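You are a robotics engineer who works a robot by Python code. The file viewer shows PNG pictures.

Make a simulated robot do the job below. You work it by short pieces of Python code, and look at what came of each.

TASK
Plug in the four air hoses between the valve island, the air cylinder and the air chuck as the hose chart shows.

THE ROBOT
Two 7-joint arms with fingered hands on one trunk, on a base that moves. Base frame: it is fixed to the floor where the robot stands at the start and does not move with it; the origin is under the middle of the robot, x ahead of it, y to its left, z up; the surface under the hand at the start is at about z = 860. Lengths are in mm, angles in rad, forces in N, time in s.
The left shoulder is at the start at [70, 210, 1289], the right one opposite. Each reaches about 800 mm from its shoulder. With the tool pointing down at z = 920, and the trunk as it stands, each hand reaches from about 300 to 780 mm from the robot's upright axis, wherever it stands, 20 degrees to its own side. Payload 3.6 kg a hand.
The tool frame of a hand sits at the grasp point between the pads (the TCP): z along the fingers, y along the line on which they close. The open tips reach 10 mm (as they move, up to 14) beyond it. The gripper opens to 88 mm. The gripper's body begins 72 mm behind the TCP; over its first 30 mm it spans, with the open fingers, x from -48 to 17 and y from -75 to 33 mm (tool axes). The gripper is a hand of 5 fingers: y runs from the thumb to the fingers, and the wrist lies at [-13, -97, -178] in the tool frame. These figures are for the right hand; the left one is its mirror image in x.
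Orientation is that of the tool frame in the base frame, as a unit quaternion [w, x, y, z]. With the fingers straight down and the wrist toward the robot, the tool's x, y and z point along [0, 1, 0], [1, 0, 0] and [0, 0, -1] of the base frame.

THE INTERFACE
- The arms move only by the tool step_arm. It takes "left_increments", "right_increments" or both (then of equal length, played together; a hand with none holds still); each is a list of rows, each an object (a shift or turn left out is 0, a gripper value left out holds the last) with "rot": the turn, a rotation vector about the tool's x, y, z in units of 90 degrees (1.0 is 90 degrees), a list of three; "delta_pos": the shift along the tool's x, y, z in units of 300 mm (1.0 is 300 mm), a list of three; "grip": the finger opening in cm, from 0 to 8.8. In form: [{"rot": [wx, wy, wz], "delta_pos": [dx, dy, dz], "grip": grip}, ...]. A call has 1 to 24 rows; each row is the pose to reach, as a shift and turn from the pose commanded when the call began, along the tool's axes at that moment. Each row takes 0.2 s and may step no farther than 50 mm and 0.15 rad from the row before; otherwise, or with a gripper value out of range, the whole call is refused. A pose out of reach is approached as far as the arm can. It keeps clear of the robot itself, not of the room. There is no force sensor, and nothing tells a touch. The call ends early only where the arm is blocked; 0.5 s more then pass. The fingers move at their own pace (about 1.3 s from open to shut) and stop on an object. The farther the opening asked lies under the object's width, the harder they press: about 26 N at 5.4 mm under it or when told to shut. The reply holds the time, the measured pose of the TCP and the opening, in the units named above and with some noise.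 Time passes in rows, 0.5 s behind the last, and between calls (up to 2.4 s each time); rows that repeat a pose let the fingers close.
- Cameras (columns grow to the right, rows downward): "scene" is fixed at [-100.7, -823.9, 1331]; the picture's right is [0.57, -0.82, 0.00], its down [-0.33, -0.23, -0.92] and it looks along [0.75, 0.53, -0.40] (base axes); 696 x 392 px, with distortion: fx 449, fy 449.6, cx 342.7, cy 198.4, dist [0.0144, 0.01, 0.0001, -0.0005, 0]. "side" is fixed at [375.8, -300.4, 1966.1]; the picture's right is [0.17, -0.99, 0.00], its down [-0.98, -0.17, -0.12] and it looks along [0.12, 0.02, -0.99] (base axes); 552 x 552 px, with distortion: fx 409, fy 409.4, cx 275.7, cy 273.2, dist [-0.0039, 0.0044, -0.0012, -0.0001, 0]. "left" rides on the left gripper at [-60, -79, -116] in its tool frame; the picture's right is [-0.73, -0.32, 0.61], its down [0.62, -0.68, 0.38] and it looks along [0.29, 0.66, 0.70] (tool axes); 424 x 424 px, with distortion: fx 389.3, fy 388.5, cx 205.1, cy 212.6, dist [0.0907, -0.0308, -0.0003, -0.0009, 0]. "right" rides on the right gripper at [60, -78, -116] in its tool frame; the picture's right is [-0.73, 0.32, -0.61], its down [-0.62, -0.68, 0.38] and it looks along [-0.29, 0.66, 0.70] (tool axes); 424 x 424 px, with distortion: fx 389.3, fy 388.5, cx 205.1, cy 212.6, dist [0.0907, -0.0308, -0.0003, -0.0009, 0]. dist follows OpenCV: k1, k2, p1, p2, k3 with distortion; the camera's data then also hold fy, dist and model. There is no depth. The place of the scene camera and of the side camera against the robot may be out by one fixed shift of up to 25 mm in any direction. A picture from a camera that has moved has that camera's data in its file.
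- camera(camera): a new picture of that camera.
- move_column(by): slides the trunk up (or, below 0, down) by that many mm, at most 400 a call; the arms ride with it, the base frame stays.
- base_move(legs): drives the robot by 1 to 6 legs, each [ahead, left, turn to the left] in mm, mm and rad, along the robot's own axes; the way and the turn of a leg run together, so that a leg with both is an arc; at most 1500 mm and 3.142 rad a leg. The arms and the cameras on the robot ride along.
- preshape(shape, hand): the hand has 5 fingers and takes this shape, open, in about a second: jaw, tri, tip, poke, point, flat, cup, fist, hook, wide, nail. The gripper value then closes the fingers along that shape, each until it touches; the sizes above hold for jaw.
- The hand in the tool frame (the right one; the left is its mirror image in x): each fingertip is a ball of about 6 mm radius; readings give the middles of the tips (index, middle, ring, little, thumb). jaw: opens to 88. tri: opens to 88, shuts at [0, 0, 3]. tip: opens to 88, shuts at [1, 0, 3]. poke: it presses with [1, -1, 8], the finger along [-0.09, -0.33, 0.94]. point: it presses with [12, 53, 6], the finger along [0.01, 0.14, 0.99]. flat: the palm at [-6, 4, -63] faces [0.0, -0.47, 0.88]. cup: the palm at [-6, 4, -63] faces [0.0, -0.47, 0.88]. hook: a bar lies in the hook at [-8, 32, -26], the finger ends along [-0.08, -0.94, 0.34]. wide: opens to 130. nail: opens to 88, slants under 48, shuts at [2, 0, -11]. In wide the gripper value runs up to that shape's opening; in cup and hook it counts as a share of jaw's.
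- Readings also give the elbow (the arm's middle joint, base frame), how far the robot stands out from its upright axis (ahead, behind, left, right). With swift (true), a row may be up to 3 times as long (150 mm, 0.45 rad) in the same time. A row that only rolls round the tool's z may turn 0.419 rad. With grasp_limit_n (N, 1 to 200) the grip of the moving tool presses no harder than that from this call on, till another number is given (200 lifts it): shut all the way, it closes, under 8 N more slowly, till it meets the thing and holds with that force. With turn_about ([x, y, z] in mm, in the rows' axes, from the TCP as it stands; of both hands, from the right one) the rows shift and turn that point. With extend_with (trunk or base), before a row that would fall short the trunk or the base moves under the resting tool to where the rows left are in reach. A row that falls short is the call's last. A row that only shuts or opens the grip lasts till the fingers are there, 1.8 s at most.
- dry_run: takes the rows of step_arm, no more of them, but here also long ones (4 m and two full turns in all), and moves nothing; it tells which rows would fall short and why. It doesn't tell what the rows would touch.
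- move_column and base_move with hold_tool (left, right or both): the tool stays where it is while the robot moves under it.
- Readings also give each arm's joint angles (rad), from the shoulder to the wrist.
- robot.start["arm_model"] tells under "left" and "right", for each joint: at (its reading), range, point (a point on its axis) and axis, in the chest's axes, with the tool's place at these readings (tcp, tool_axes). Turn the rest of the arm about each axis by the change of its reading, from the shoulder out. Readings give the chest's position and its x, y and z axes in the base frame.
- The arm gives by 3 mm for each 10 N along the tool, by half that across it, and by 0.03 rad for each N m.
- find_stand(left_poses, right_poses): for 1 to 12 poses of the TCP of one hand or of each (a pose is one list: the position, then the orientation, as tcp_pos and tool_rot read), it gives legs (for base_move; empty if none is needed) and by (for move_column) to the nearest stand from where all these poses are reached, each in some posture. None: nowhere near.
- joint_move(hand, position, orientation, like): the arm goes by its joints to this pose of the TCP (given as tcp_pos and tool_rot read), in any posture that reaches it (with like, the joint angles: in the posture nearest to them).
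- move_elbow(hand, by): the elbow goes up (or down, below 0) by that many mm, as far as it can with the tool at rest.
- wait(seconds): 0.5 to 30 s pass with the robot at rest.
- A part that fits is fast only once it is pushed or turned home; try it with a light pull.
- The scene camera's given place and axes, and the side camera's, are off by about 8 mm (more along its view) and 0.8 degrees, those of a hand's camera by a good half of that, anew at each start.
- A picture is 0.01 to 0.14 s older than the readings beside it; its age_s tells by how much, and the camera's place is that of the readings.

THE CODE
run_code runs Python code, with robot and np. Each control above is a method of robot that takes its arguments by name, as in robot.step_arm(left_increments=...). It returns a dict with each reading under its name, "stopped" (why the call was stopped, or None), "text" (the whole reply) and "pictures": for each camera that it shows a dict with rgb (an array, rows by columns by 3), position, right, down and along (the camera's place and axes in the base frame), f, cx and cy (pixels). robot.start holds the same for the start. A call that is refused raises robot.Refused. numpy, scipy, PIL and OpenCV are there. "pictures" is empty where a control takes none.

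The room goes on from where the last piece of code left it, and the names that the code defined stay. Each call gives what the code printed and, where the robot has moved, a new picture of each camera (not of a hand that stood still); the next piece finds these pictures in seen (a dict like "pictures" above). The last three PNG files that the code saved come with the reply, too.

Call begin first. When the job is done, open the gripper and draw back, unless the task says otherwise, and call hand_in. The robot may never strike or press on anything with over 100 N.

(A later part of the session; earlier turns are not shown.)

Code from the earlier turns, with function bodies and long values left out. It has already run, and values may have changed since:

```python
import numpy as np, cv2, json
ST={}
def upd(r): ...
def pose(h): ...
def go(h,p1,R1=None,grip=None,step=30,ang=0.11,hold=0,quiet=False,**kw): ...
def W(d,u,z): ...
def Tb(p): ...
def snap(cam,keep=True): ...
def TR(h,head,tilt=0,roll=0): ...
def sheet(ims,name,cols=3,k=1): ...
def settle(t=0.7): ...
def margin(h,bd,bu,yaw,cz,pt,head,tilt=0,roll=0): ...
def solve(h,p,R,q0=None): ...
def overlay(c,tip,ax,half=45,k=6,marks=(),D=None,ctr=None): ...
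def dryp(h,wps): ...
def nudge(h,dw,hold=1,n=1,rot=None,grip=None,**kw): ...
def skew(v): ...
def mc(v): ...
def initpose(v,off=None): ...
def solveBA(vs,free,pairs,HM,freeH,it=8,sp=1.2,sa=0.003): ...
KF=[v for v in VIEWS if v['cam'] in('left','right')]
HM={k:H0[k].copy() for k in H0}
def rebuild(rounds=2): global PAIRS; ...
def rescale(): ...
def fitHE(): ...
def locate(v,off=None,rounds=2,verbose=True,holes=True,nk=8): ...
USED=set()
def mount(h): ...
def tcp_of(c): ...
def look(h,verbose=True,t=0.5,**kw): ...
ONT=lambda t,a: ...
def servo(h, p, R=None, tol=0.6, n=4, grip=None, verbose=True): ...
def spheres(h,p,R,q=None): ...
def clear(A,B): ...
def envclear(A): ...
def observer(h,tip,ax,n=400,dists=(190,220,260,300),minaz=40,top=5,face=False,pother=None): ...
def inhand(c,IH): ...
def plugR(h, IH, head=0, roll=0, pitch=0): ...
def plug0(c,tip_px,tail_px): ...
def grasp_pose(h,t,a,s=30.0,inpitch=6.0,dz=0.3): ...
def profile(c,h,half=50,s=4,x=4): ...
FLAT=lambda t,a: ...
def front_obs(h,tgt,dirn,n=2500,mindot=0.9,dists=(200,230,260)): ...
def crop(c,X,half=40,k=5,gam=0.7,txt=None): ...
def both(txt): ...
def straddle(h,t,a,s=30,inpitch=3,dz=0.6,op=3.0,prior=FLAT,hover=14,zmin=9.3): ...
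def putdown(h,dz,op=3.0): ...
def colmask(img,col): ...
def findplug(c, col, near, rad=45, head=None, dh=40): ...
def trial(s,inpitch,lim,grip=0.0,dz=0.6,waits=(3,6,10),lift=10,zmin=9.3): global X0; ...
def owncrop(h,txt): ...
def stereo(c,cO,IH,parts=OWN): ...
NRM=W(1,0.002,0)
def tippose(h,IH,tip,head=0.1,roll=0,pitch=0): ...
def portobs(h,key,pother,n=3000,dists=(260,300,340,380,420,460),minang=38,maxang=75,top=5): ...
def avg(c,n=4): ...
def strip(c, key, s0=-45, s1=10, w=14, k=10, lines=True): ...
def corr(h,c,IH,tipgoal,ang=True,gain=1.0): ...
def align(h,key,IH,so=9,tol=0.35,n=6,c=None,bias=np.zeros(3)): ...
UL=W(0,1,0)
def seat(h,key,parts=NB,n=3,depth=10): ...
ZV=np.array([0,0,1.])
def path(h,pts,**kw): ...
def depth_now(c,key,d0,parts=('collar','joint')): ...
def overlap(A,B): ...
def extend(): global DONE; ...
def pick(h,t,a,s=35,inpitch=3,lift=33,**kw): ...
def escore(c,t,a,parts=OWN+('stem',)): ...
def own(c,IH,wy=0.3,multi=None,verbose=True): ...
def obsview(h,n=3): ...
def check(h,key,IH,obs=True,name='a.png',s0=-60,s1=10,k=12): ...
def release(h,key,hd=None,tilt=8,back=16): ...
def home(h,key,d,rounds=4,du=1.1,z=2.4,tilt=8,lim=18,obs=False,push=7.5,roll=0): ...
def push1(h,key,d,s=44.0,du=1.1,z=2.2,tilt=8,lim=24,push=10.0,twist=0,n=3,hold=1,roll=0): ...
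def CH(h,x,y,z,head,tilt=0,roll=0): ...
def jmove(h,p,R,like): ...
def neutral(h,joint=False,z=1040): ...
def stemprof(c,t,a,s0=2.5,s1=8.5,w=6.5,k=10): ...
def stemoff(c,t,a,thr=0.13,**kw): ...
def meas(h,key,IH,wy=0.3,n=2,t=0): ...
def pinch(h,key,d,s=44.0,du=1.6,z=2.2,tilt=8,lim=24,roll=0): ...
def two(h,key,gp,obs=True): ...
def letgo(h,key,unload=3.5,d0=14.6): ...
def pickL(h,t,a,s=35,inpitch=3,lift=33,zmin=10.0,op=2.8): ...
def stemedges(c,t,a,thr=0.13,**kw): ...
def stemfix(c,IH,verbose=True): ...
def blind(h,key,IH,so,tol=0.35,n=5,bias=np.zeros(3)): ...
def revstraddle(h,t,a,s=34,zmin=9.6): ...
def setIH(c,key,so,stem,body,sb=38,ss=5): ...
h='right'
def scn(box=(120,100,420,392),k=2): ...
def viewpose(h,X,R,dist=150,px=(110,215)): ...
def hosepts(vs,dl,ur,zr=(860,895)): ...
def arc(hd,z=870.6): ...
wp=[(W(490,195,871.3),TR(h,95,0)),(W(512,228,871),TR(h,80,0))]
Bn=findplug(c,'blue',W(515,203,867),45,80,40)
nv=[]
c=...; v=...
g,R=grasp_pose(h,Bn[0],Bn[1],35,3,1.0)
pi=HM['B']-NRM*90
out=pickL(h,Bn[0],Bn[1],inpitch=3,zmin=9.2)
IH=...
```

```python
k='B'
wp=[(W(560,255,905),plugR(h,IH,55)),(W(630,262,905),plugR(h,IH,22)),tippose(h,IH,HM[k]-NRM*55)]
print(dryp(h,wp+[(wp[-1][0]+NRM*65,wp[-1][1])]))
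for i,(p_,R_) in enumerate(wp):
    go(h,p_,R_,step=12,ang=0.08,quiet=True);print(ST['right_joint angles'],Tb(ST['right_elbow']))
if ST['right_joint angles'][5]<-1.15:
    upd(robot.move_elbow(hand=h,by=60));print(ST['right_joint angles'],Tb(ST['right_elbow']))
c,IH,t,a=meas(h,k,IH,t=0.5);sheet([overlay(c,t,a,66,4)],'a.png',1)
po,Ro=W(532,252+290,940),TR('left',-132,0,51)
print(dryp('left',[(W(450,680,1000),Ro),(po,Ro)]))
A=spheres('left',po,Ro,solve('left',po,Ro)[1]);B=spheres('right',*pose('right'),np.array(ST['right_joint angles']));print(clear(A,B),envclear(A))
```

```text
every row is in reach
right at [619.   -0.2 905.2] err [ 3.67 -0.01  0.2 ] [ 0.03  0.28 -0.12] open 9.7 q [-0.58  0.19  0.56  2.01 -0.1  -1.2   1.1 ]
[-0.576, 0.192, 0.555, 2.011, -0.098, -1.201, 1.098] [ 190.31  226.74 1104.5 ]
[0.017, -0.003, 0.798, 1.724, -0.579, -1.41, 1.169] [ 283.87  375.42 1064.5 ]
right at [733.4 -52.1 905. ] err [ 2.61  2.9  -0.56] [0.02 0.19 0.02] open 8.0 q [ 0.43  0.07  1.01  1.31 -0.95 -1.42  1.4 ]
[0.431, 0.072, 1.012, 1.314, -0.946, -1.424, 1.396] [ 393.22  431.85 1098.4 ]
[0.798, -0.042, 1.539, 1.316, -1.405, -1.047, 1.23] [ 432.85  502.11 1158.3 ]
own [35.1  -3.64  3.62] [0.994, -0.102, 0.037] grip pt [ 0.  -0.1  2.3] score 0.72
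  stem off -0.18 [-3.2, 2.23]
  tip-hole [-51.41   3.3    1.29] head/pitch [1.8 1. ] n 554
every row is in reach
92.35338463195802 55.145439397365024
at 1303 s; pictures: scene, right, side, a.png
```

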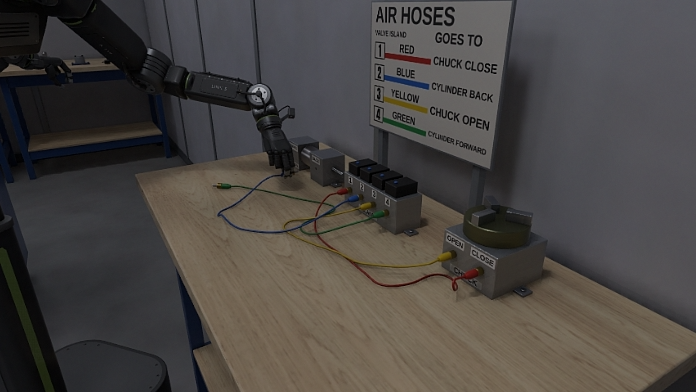

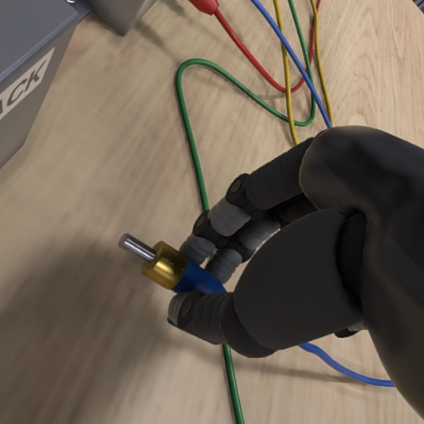

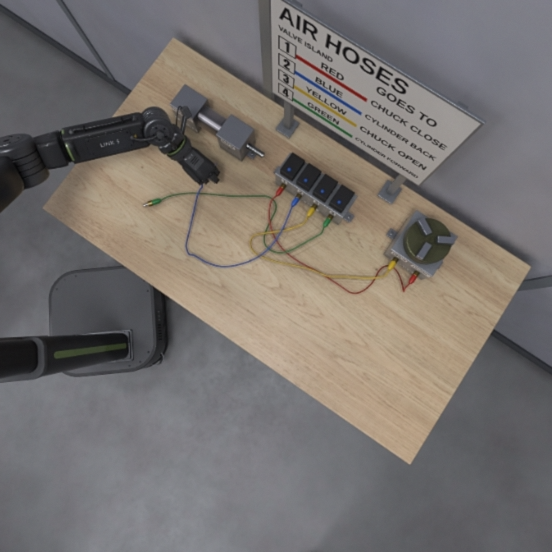

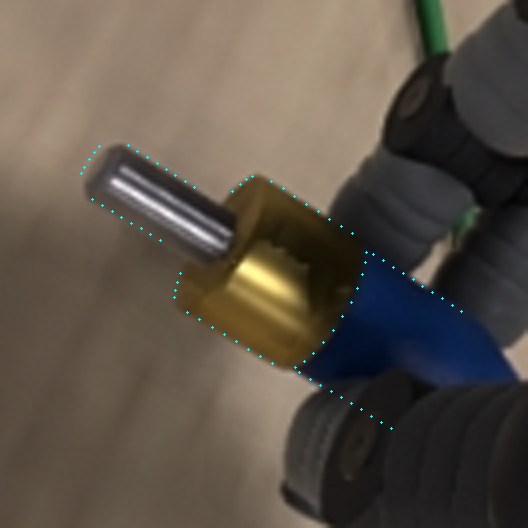

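```python
upd(robot.move_elbow(hand=h,by=25))
go('left',W(450,700,985),Ro,quiet=True);go('left',po,Ro,quiet=True)
c,IH=align(h,k,IH,so=20,tol=0.8,n=2)
c,IH=align(h,k,IH,so=12.5,tol=0.4,n=3)
c,ims=check(h,k,IH,obs=True,name='a.png')
```

```text
left at [707.2 267.5 939.8] err [-1.66 -5.08 -0.2 ] [-0.1   0.06 -0.  ] open 18.5 q [ 0.76 -0.09 -1.79  0.88  0.58  0.55  0.3 ]
own [35.36 -2.95  3.86] [0.996, -0.086, 0.04] grip pt [0.  0.1 2.4] score 0.72
  stem off -0.31 [-3.19, 2.57]
  tip-hole [-51.29   2.17   0.55] head/pitch [0.6 1. ] n 558
own [35.4  -2.98  3.8 ] [0.996, -0.084, 0.042] grip pt [0.  0.  2.3] score 0.71
  stem off -0.32 [-3.22, 2.58]
  tip-hole [-20.45  -0.19   0.75] head/pitch [0.4 1. ] n 372
own [35.35 -2.91  3.89] [0.996, -0.085, 0.039] grip pt [0.  0.1 2.5] score 0.72
  stem off -0.33 [-3.22, 2.56]
  tip-hole [-20.5   -0.26   0.64] head/pitch [0.5 1.1] n 369
own [35.35 -2.95  3.78] [0.996, -0.087, 0.036] grip pt [0.  0.1 2.5] score 0.69
  stem off -0.38 [-3.22, 2.47]
  tip-hole [-13.7    0.13   0.48] head/pitch [0.5 1.3] n 314
own [35.34 -2.91  3.92] [0.996, -0.086, 0.038] grip pt [0.  0.2 2.6] score 0.72
  stem off -0.37 [-3.23, 2.5]
  tip-hole [-13.46   0.92  -0.61] head/pitch [0.5 1.2] n 307
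own [35.37 -2.94  3.93] [0.995, -0.086, 0.041] grip pt [0.  0.1 2.5] score 0.71
  stem off -0.31 [-3.24, 2.62]
  tip-hole [-13.99  -0.58  -0.07] head/pitch [0.5 1. ] n 311
tcp [727.96 251.48 903.74] read [725.91 252.35 904.5 ] tip if no slip [-13.99  -0.63  -0.14] n 314 open 9.5 [[7.0, 11.8, 2.5], [-7.6, 11.3, 2.4], [-0.1, -11.5, 2.4]]
at 1313 s; pictures: scene, right, left, side, a.png
```

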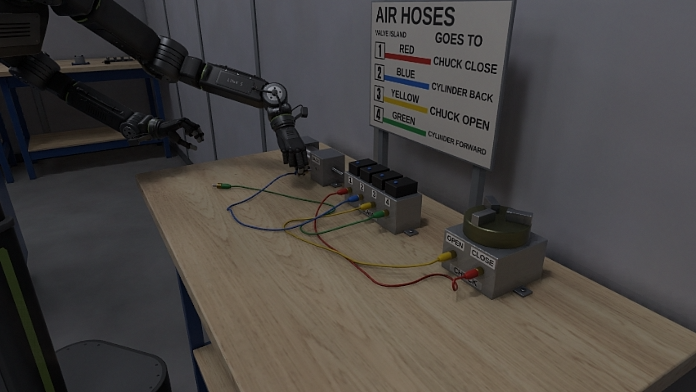

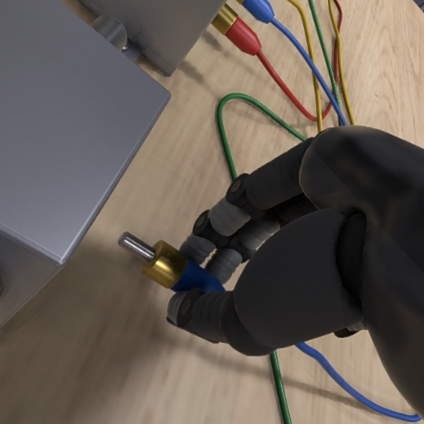

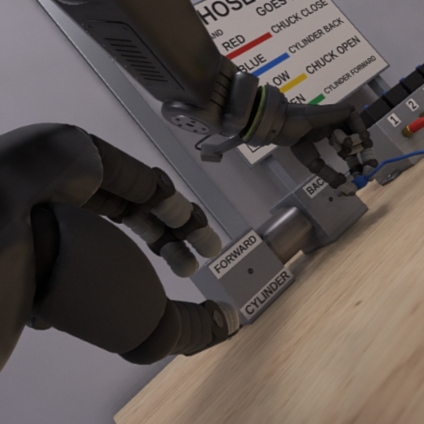

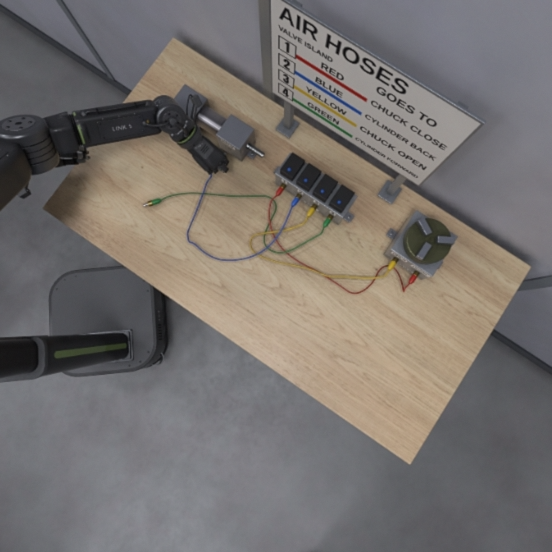

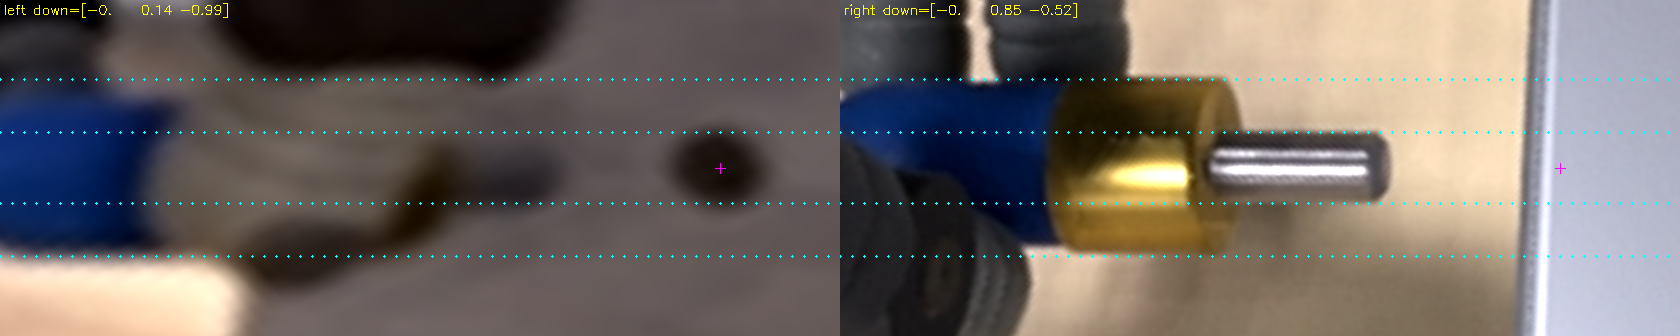

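```python
USED.add(k);o=UL*0.65+ZV*0.65
path(h,[o+NRM*x for x in(2.5,5,8,11,13.5,16,18.5,18.5)])
c,ims=check(h,k,IH,obs=True,name='a.png')
```

```text
tcp [745.92 251.52 905.03] read [744.33 252.94 905.1 ] tip if no slip [ 3.97 -0.59  1.08] n 160 open 9.4 [[7.0, 11.8, 2.5], [-7.6, 11.3, 2.4], [-0.1, -11.5, 2.4]]
at 1315 s; pictures: scene, right, side, a.png
```

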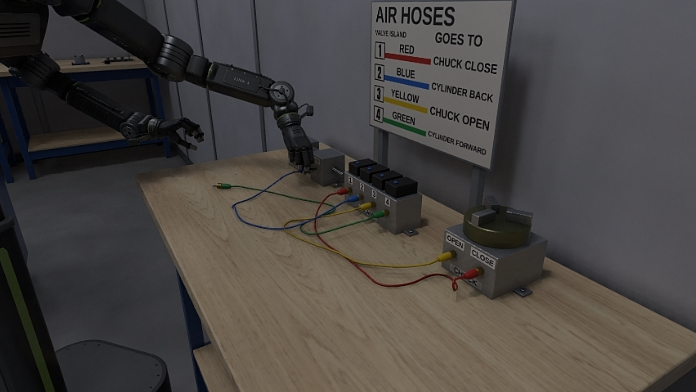

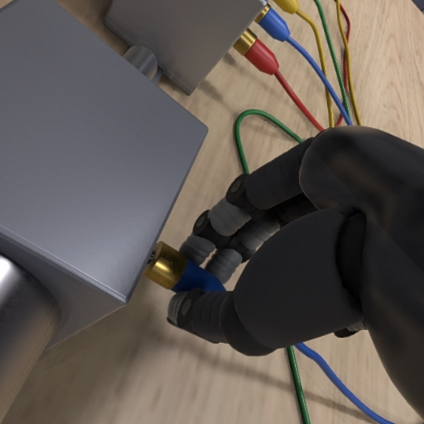

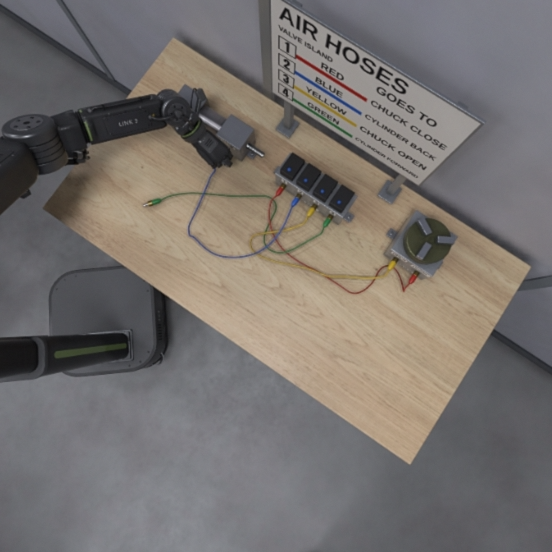

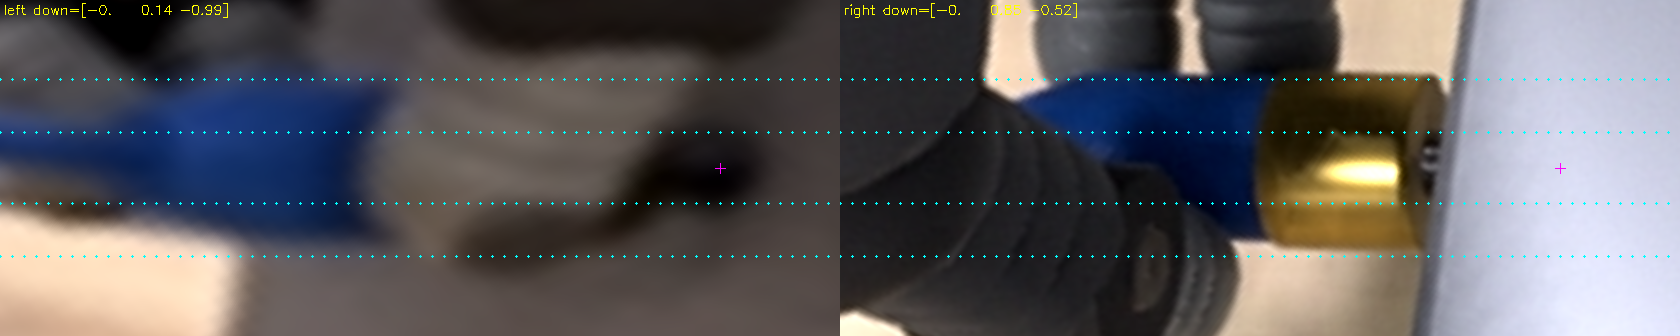

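```python
nudge(h,UL*0.55-ZV*0.9+NRM*0.5,hold=0,grasp_limit_n=8)
path(h,[NRM*1.5,NRM*3-ZV*0.3,NRM*4+UL*0.5,NRM*5+ZV*0.3,NRM*6-UL*0.3,NRM*7-ZV*0.3,NRM*8,NRM*8])
c,ims=check(h,k,IH,obs=True,name='b.png')
release(h,k)
v=avg(snap(h,False),2);c=locate(v,verbose=False);d=depth_now(c,k,9.0,('collar','joint','body'))
i0=[strip(c,k,-60,10,14,10),strip(obsview('left'),k,-60,10,14,10)]
if 8<d<11:
    upd(robot.preshape(shape='tip',hand=h));nudge(h,[0,0,0],grip=2.8,hold=1,grasp_limit_n=200)
    gp=pinch(h,k,d,du=1.5,z=2.6,tilt=10)
    c,ims=two(h,k,gp);i0+=ims
sheet(i0,'a.png',2)
```

```text
tcp [753.03 251.59 904.44] read [752.1  252.75 905.6 ] tip if no slip [11.07 -0.59  0.42] n 124 open 10.1 [[7.3, 11.7, 2.9], [-8.0, 11.5, 2.4], [-1.0, -10.2, 1.8]]
  depth 8.98 [ 0.8 -0.3] e 0.06
tcp-gp [-1.05 -0.19 -0.17] open 5.9 [[1.0, 8.9, 2.9], [0.1, -8.2, 3.0]]
at 1333 s; pictures: scene, right, side, b.png, a.png
```

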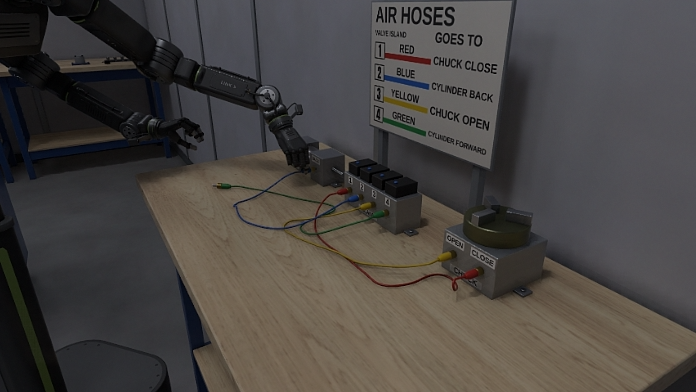

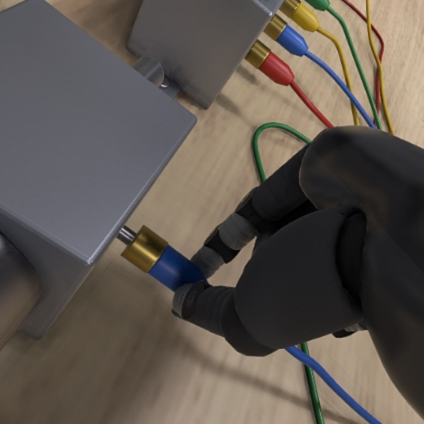

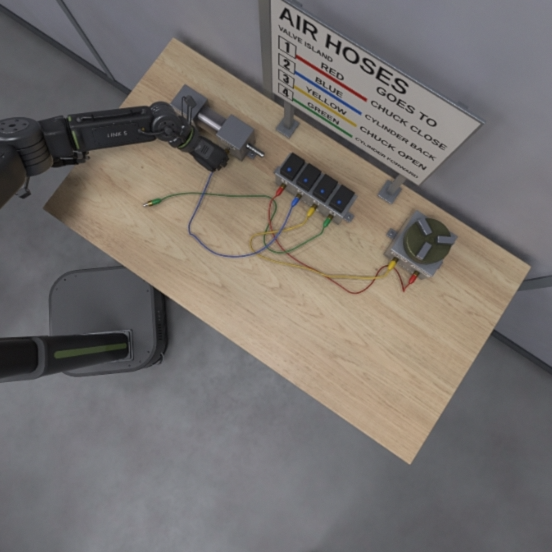

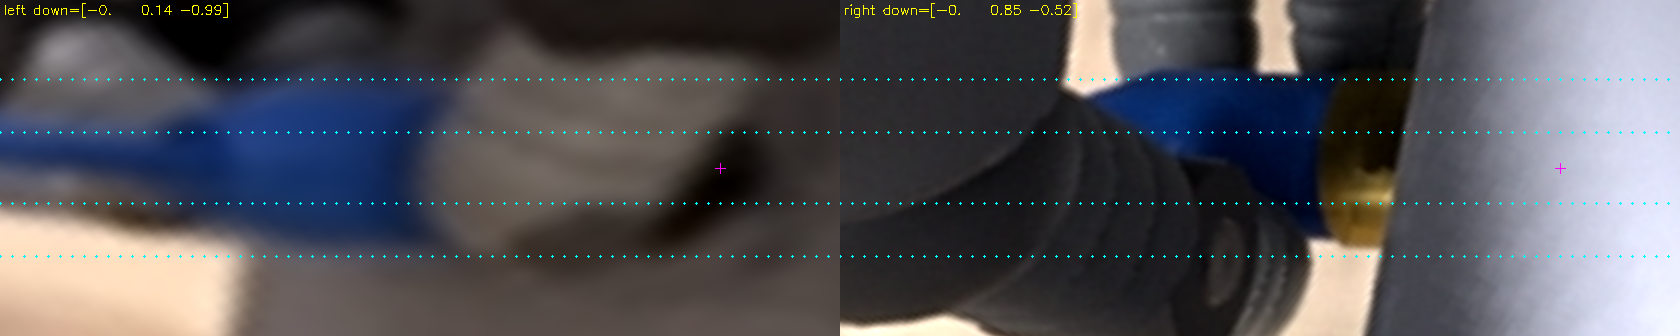

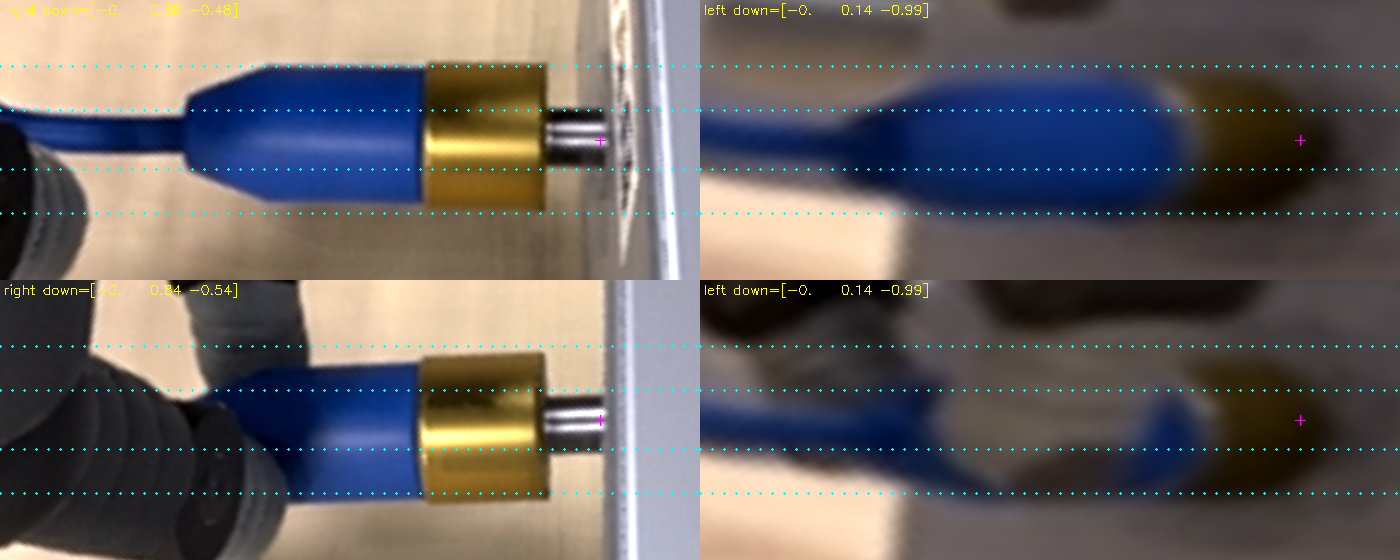

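```python
nudge(h,ZV*1.6-UL*0.6+NRM*1,n=1,hold=1)
nudge(h,NRM*4+UL*0.3+ZV*0.2,n=2,hold=1);c,ims=two(h,k,gp)
nudge(h,NRM*4+UL*0.7+ZV*0.4,n=2,hold=1);c,i2=two(h,k,gp);sheet(ims+i2,'a.png',2)
```

```text
tcp-gp [ 0.96 -2.88  2.64] open 5.4 [[0.8, 8.9, 3.9], [-0.7, -8.6, 2.6]]
tcp-gp [ 4.32 -2.24  3.07] open 5.3 [[1.6, 9.9, 2.9], [-3.1, -7.5, 1.3]]
at 1335 s; pictures: scene, right, side, a.png
```

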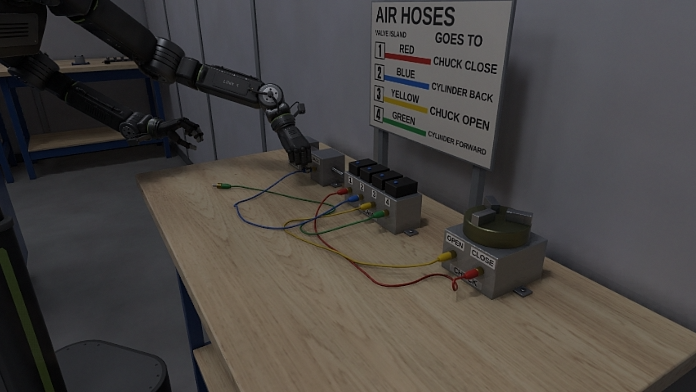

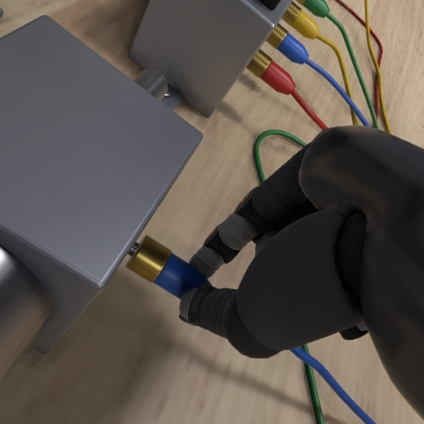

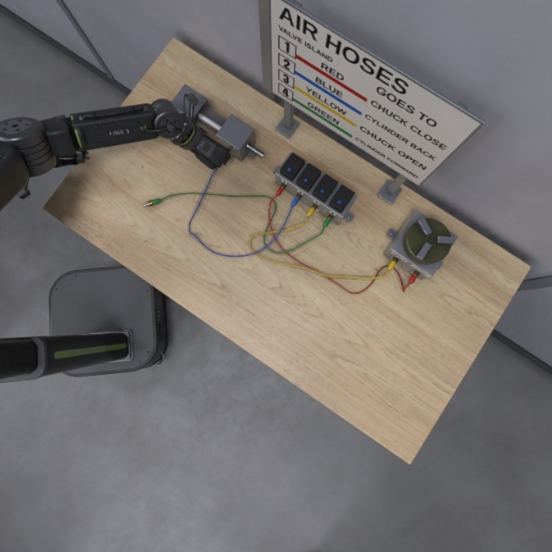

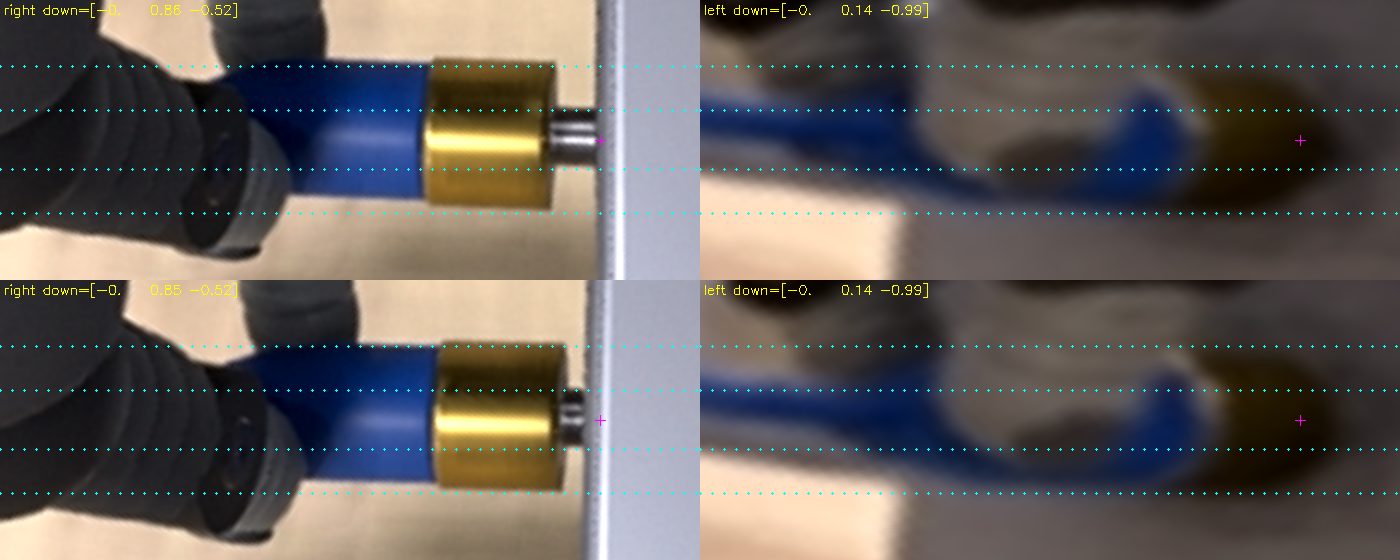

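```python
nudge(h,UL*0.9-ZV*1.3,n=1,hold=1);c,ims=two(h,k,gp)
nudge(h,NRM*2.5,n=2,hold=1);c,i2=two(h,k,gp);sheet(ims+i2,'a.png',2)
```

```text
tcp-gp [ 5.73 -0.61  1.53] open 5.3 [[1.3, 8.1, 3.0], [-1.3, -7.8, 2.1]]
tcp-gp [ 6.42 -0.18  1.52] open 5.3 [[1.3, 8.1, 3.0], [-1.3, -7.8, 2.1]]
at 1337 s; pictures: scene, side, a.png
```

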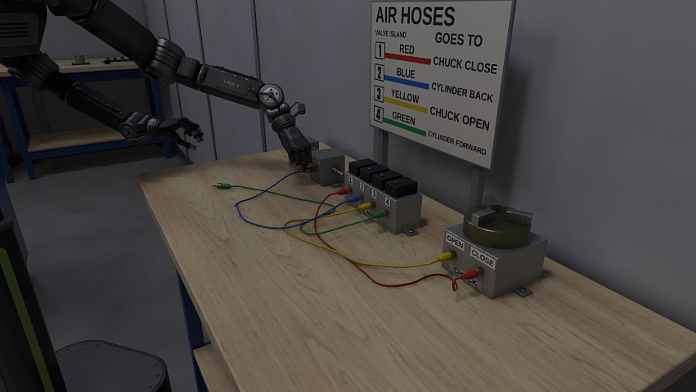

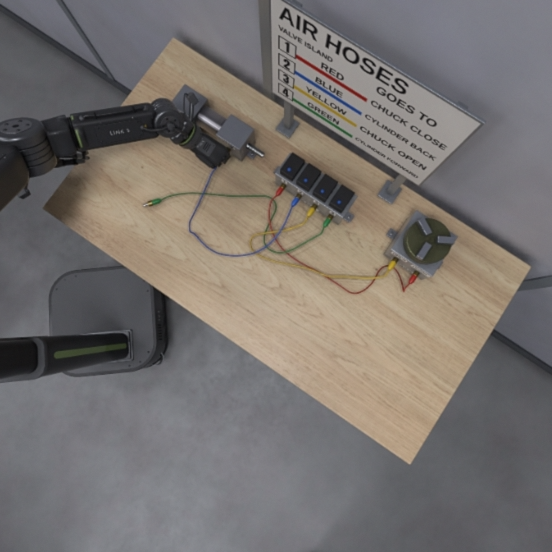

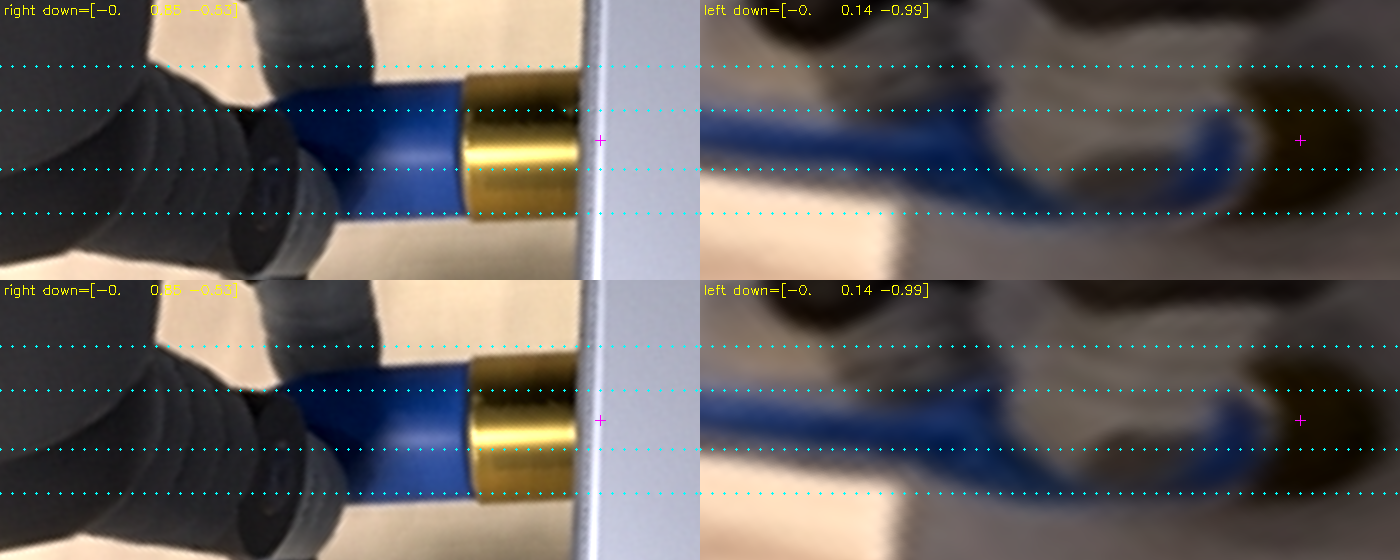

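```python
nudge(h,-UL*1.0+ZV*0.7,n=1,hold=1);c,ims=two(h,k,gp)
nudge(h,NRM*0.7,hold=1);c,i2=two(h,k,gp)
d,im=letgo(h,k,4.5);sheet(ims+i2+[im],'a.png',2)
```

```text
tcp-gp [ 6.83 -0.88  2.46] open 5.3 [[1.3, 8.1, 3.0], [-1.4, -9.5, 1.8]]
tcp-gp [ 6.82 -0.87  2.53] open 5.4 [[1.3, 8.1, 3.0], [-1.4, -9.5, 1.8]]
  depth 14.63 [-1.5 -0.2] e 0.07
at 1341 s; pictures: scene, right, side, a.png
```

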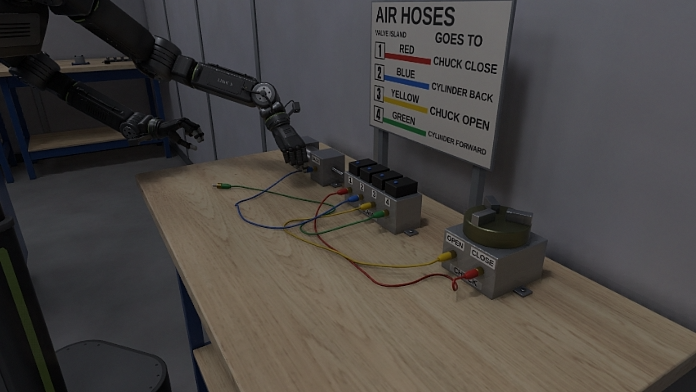

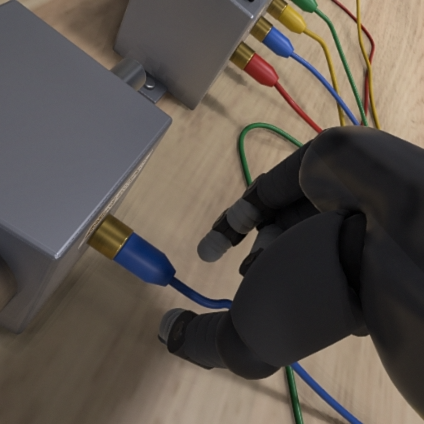

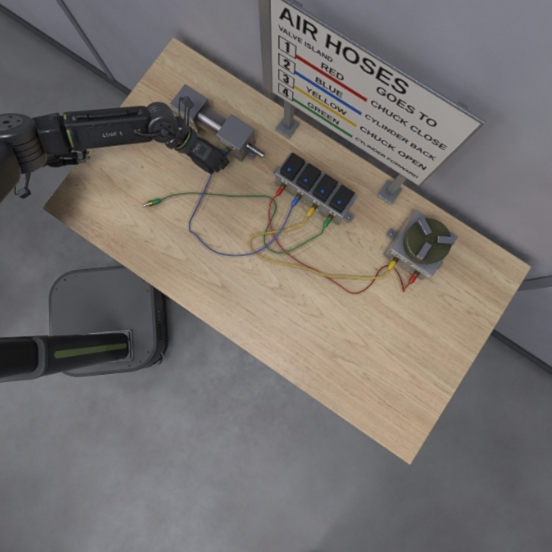

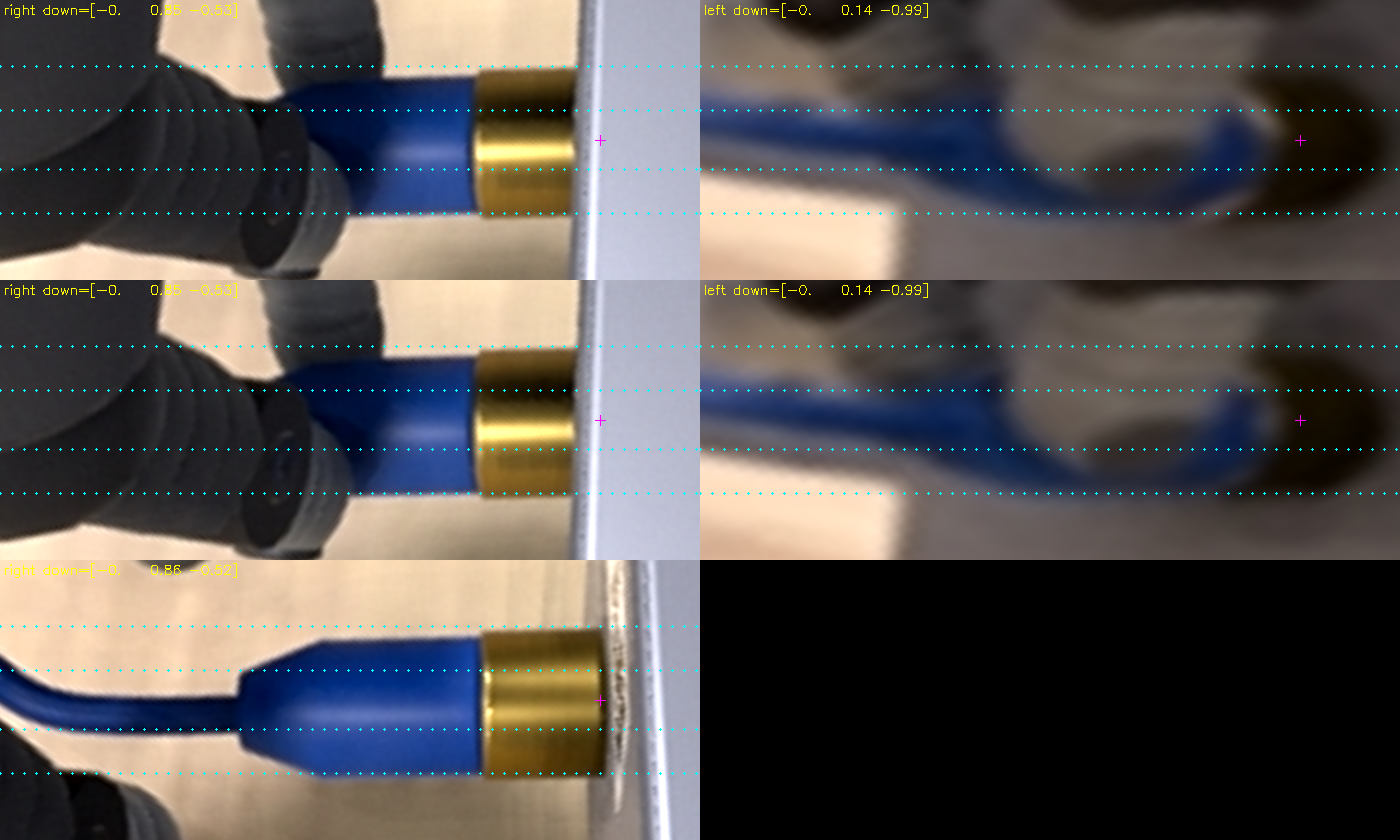

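```python
def pulltest(h,key,lim=6,du=1.0,z=2.6,tilt=10):
    sg=1 if h=='right' else -1
    gp=pinch(h,key,14.6,s=33.0,du=du,z=z,tilt=tilt,lim=lim);nudge(h,[0,0,0],grip=0.0,hold=2,grasp_limit_n=lim)
    op=ST[h+'_opening'];nudge(h,-NRM*4,n=3,hold=2)
    v=snap(h,False);c=locate(v,verbose=False,rounds=1);print('  opening',op,'hand moved',Tb(tcp_of(c)[0]-gp));im0=strip(c,key,-60,10,14,10)
    nudge(h,[0,0,0],grip=2.6,hold=0,grasp_limit_n=200);nudge(h,-NRM*17+ZV*6,n=3,hold=1)
    v=avg(snap(h,False),2);c=locate(v,verbose=False);d=depth_now(c,key,14.6,('collar','joint','body'));return d,[im0,strip(c,key,-60,10,14,10)]
d,ims=pulltest(h,k,du=0.3);sheet(ims,'a.png',2)
```

```text
opening 10.5 hand moved [-2.34 -0.15 -0.31]
  depth 14.65 [-1.9 -0.2] e 0.09
at 1353 s; pictures: scene, right, side, a.png
```

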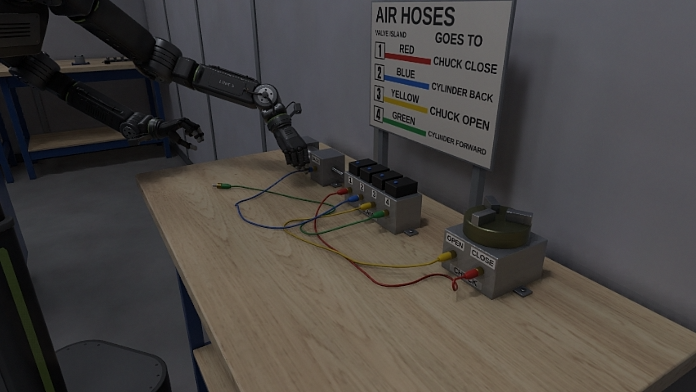

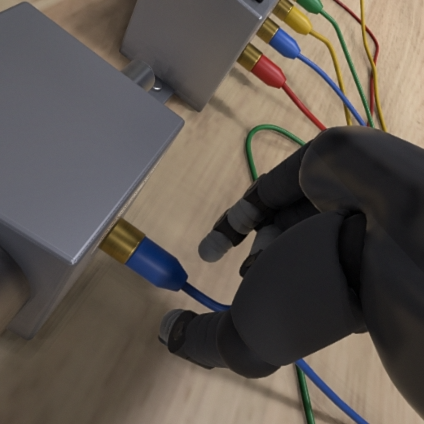

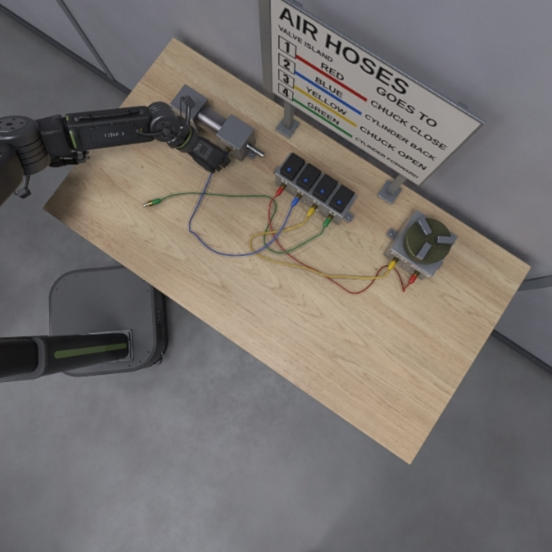

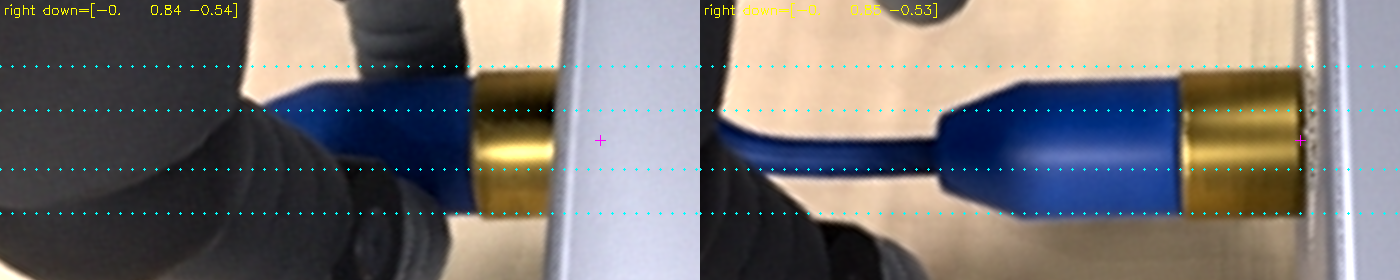

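```python
nudge(h,-NRM*20+ZV*50,n=3,hold=0)
upd(robot.preshape(shape='tri',hand=h));nudge(h,[0,0,0],grip=2.8,hold=0,grasp_limit_n=200)
go('left',W(450,700,985),Ro,quiet=True);neutral('left',z=1070)
for bu in(490,560,640):
    print(bu,[margin('right',62,bu,40,1370,np.array(p_),hd,3) for p_,hd in[((550,345,870),146),((750,402,905),-8)]])
print(ST['right_joint angles'],ST['stands out'])
```

```text
left at [698.4 455.2 982.2] err [-1.37  4.84 -2.8 ] [0.14 0.16 0.1 ] open 18.5 q [ 0.91  0.47 -1.78  1.38  0.47  0.59  0.45]
every row is in reach
left at [ 621.6  799.7 1071.5] err [-0.04 -1.83  1.5 ] [-0.19 -0.03  0.18] open 18.5 q [-0.29  0.31  0.09  2.35  0.08 -0.99  0.29]
490 [(np.float64(0.8), array([ 0.09,  1.47, -1.27,  1.71,  1.63,  0.21, -0.33])), (np.float64(0.31), array([ 1.15,  0.11,  2.02,  0.63, -2.37, -1.1 ,  1.99]))]
560 [(np.float64(0.92), array([ 0.03,  1.53, -1.35,  1.59,  1.15,  0.39,  0.17])), (np.float64(0.43), array([ 1.13,  0.15,  1.98,  0.78, -2.25, -0.99,  1.8 ]))]
640 [(np.float64(0.41), array([-0.74,  0.59,  0.68,  1.37,  1.64, -0.97, -1.35])), (np.float64(0.49), array([ 1.08,  0.26,  1.95,  0.81, -2.11, -0.92,  1.63]))]
[1.112, -0.059, 1.822, 1.494, -1.534, -0.71, 0.974] [483.0, 267.0, 368.0, 640.0]
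at 1363 s; pictures: scene, right, left, side
```

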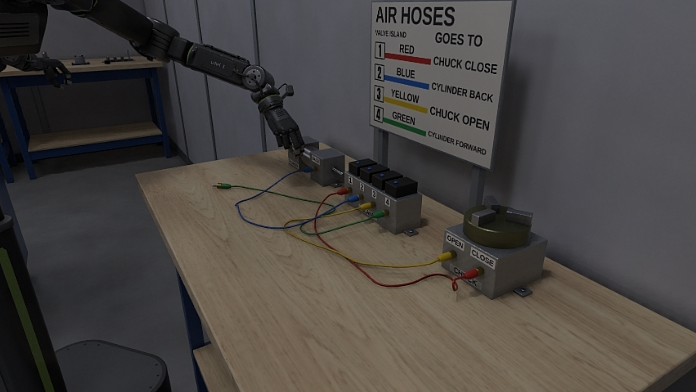

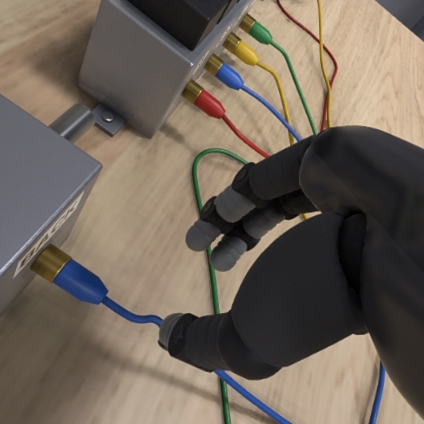

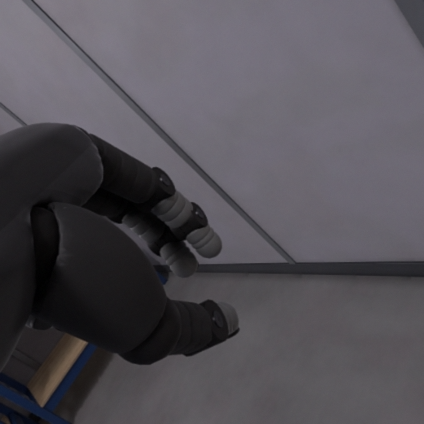

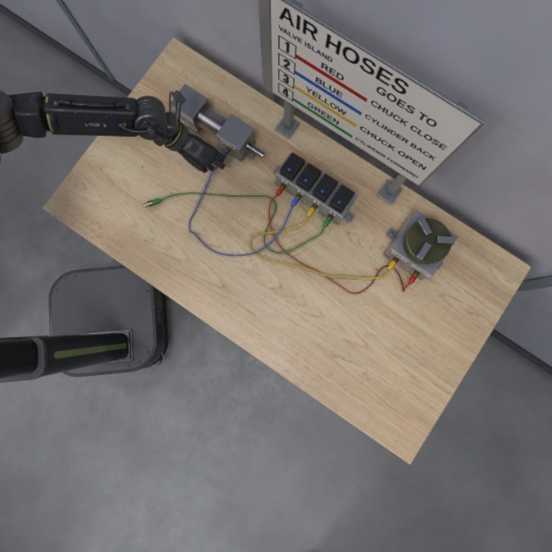

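```python
wp=[(W(640,300,960),TR(h,60,2)),(W(575,325,935),TR(h,110,2)),(W(570,330,930),TR(h,146,2))]
print(dryp(h,wp))
for p_,R_ in wp:
    go(h,p_,R_,quiet=True);print(ST['right_joint angles'],Tb(ST['right_elbow']))
v,c=look(h);KF.append(v)
G1=findplug(c,'green',W(547,349,867),18,146,20);sheet([overlay(c,*G1,66,4)],'a.png',1)
g,R=grasp_pose(h,G1[0],G1[1],35,3,1.0);pi=HM['F']-NRM*90
print(dryp(h,[(g,R),(W(545,400,905),TR(h,100,3)),(W(605,425,905),TR(h,45,3)),(pi,TR(h,-8,3)),(pi+NRM*68,TR(h,-8,3))]))
```

```text
every row is in reach
[1.173, -0.223, 2.03, 1.993, -0.377, -0.876, -1.018] [ 435.55  581.8  1238.6 ]
[1.382, 0.188, 2.438, 2.033, -0.424, -1.419, -2.344] [ 519.3   500.74 1290.9 ]
[1.482, 0.422, 2.478, 1.862, -0.949, -1.412, -2.864] [ 551.84  437.54 1322.2 ]
loc n 448 e 0.72 holes [] 0.00 dC [ 0.81 -0.37 -0.5 ] dR [ 0.03 -0.11  0.03]
found 27.7 [521.96 364.13 867.76] (np.float64(143.3), np.float64(0.9)) e 0.05
right hand would fall short: row 4, 5, 6 (row 4: joint 3, 6 at its end (1 is at the shoulder); short by 17.0 mm and 0.017 rad; another posture of the arm reaches the last pose; with extend_with the robot looks for a place from which the rows are in reach)
at 1371 s; pictures: scene, right, side, a.png
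```

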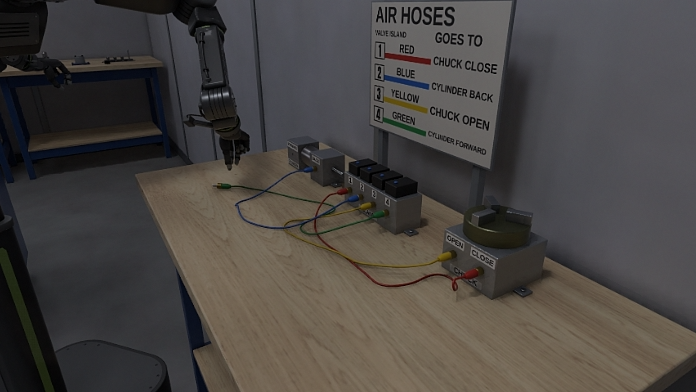

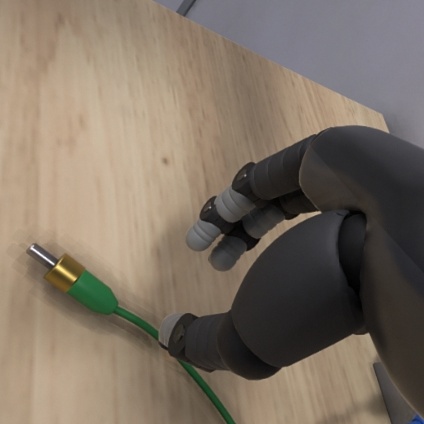

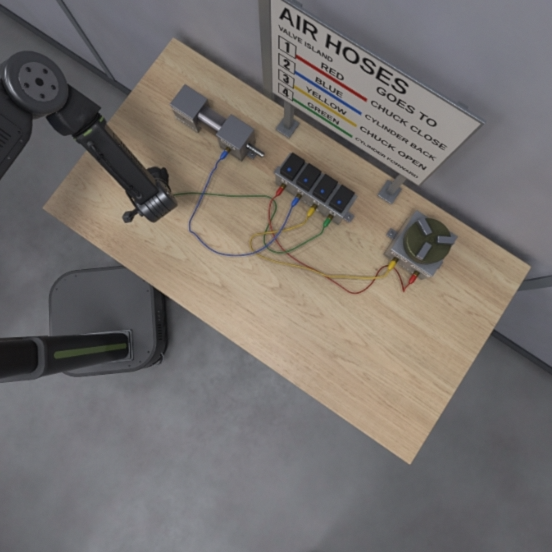

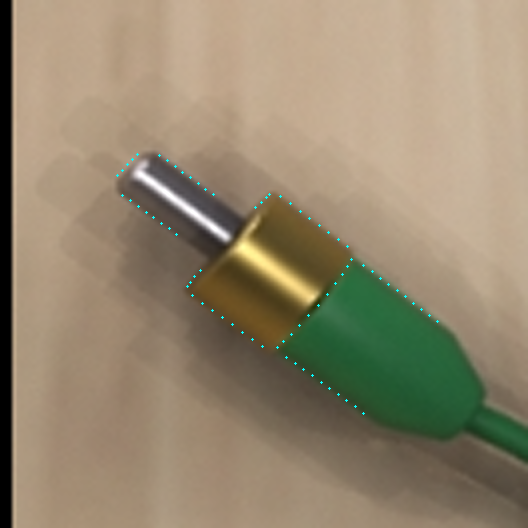

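```python
p_,R_=W(590,330,1020),TR(h,110,2);r_=dryp(h,[(p_,R_)]);print(r_)
if r_.startswith('every'):go(h,p_,R_,quiet=True)
try:jmove(h,W(580,330,1020),TR(h,110,2),[-0.6,0.4,0.6,2.0,0.5,-1.0,0.0])
except robot.Refused as e:print('refused',e)
print(Tb(ST['right_elbow']))
print(dryp(h,[(g+ZV*50,R),(g,R),(W(545,400,905),TR(h,100,3)),(W(605,425,905),TR(h,45,3)),(pi,TR(h,-8,3)),(pi+NRM*68,TR(h,-8,3))]))
```

```text
every row is in reach
like [-0.64  0.41  0.73  2.23  0.69 -1.2   0.11] True
refused it found no way there; nothing moved
[ 545.31  448.74 1433.7 ]
right hand would fall short: row 7, 8, 9 (row 7: joint 3, 6 at its end (1 is at the shoulder); short by 7.0 mm and 0.017 rad; another posture of the arm reaches the last pose; with extend_with the robot looks for a place from which the rows are in reach)
at 1372 s; pictures: scene, right, side
```

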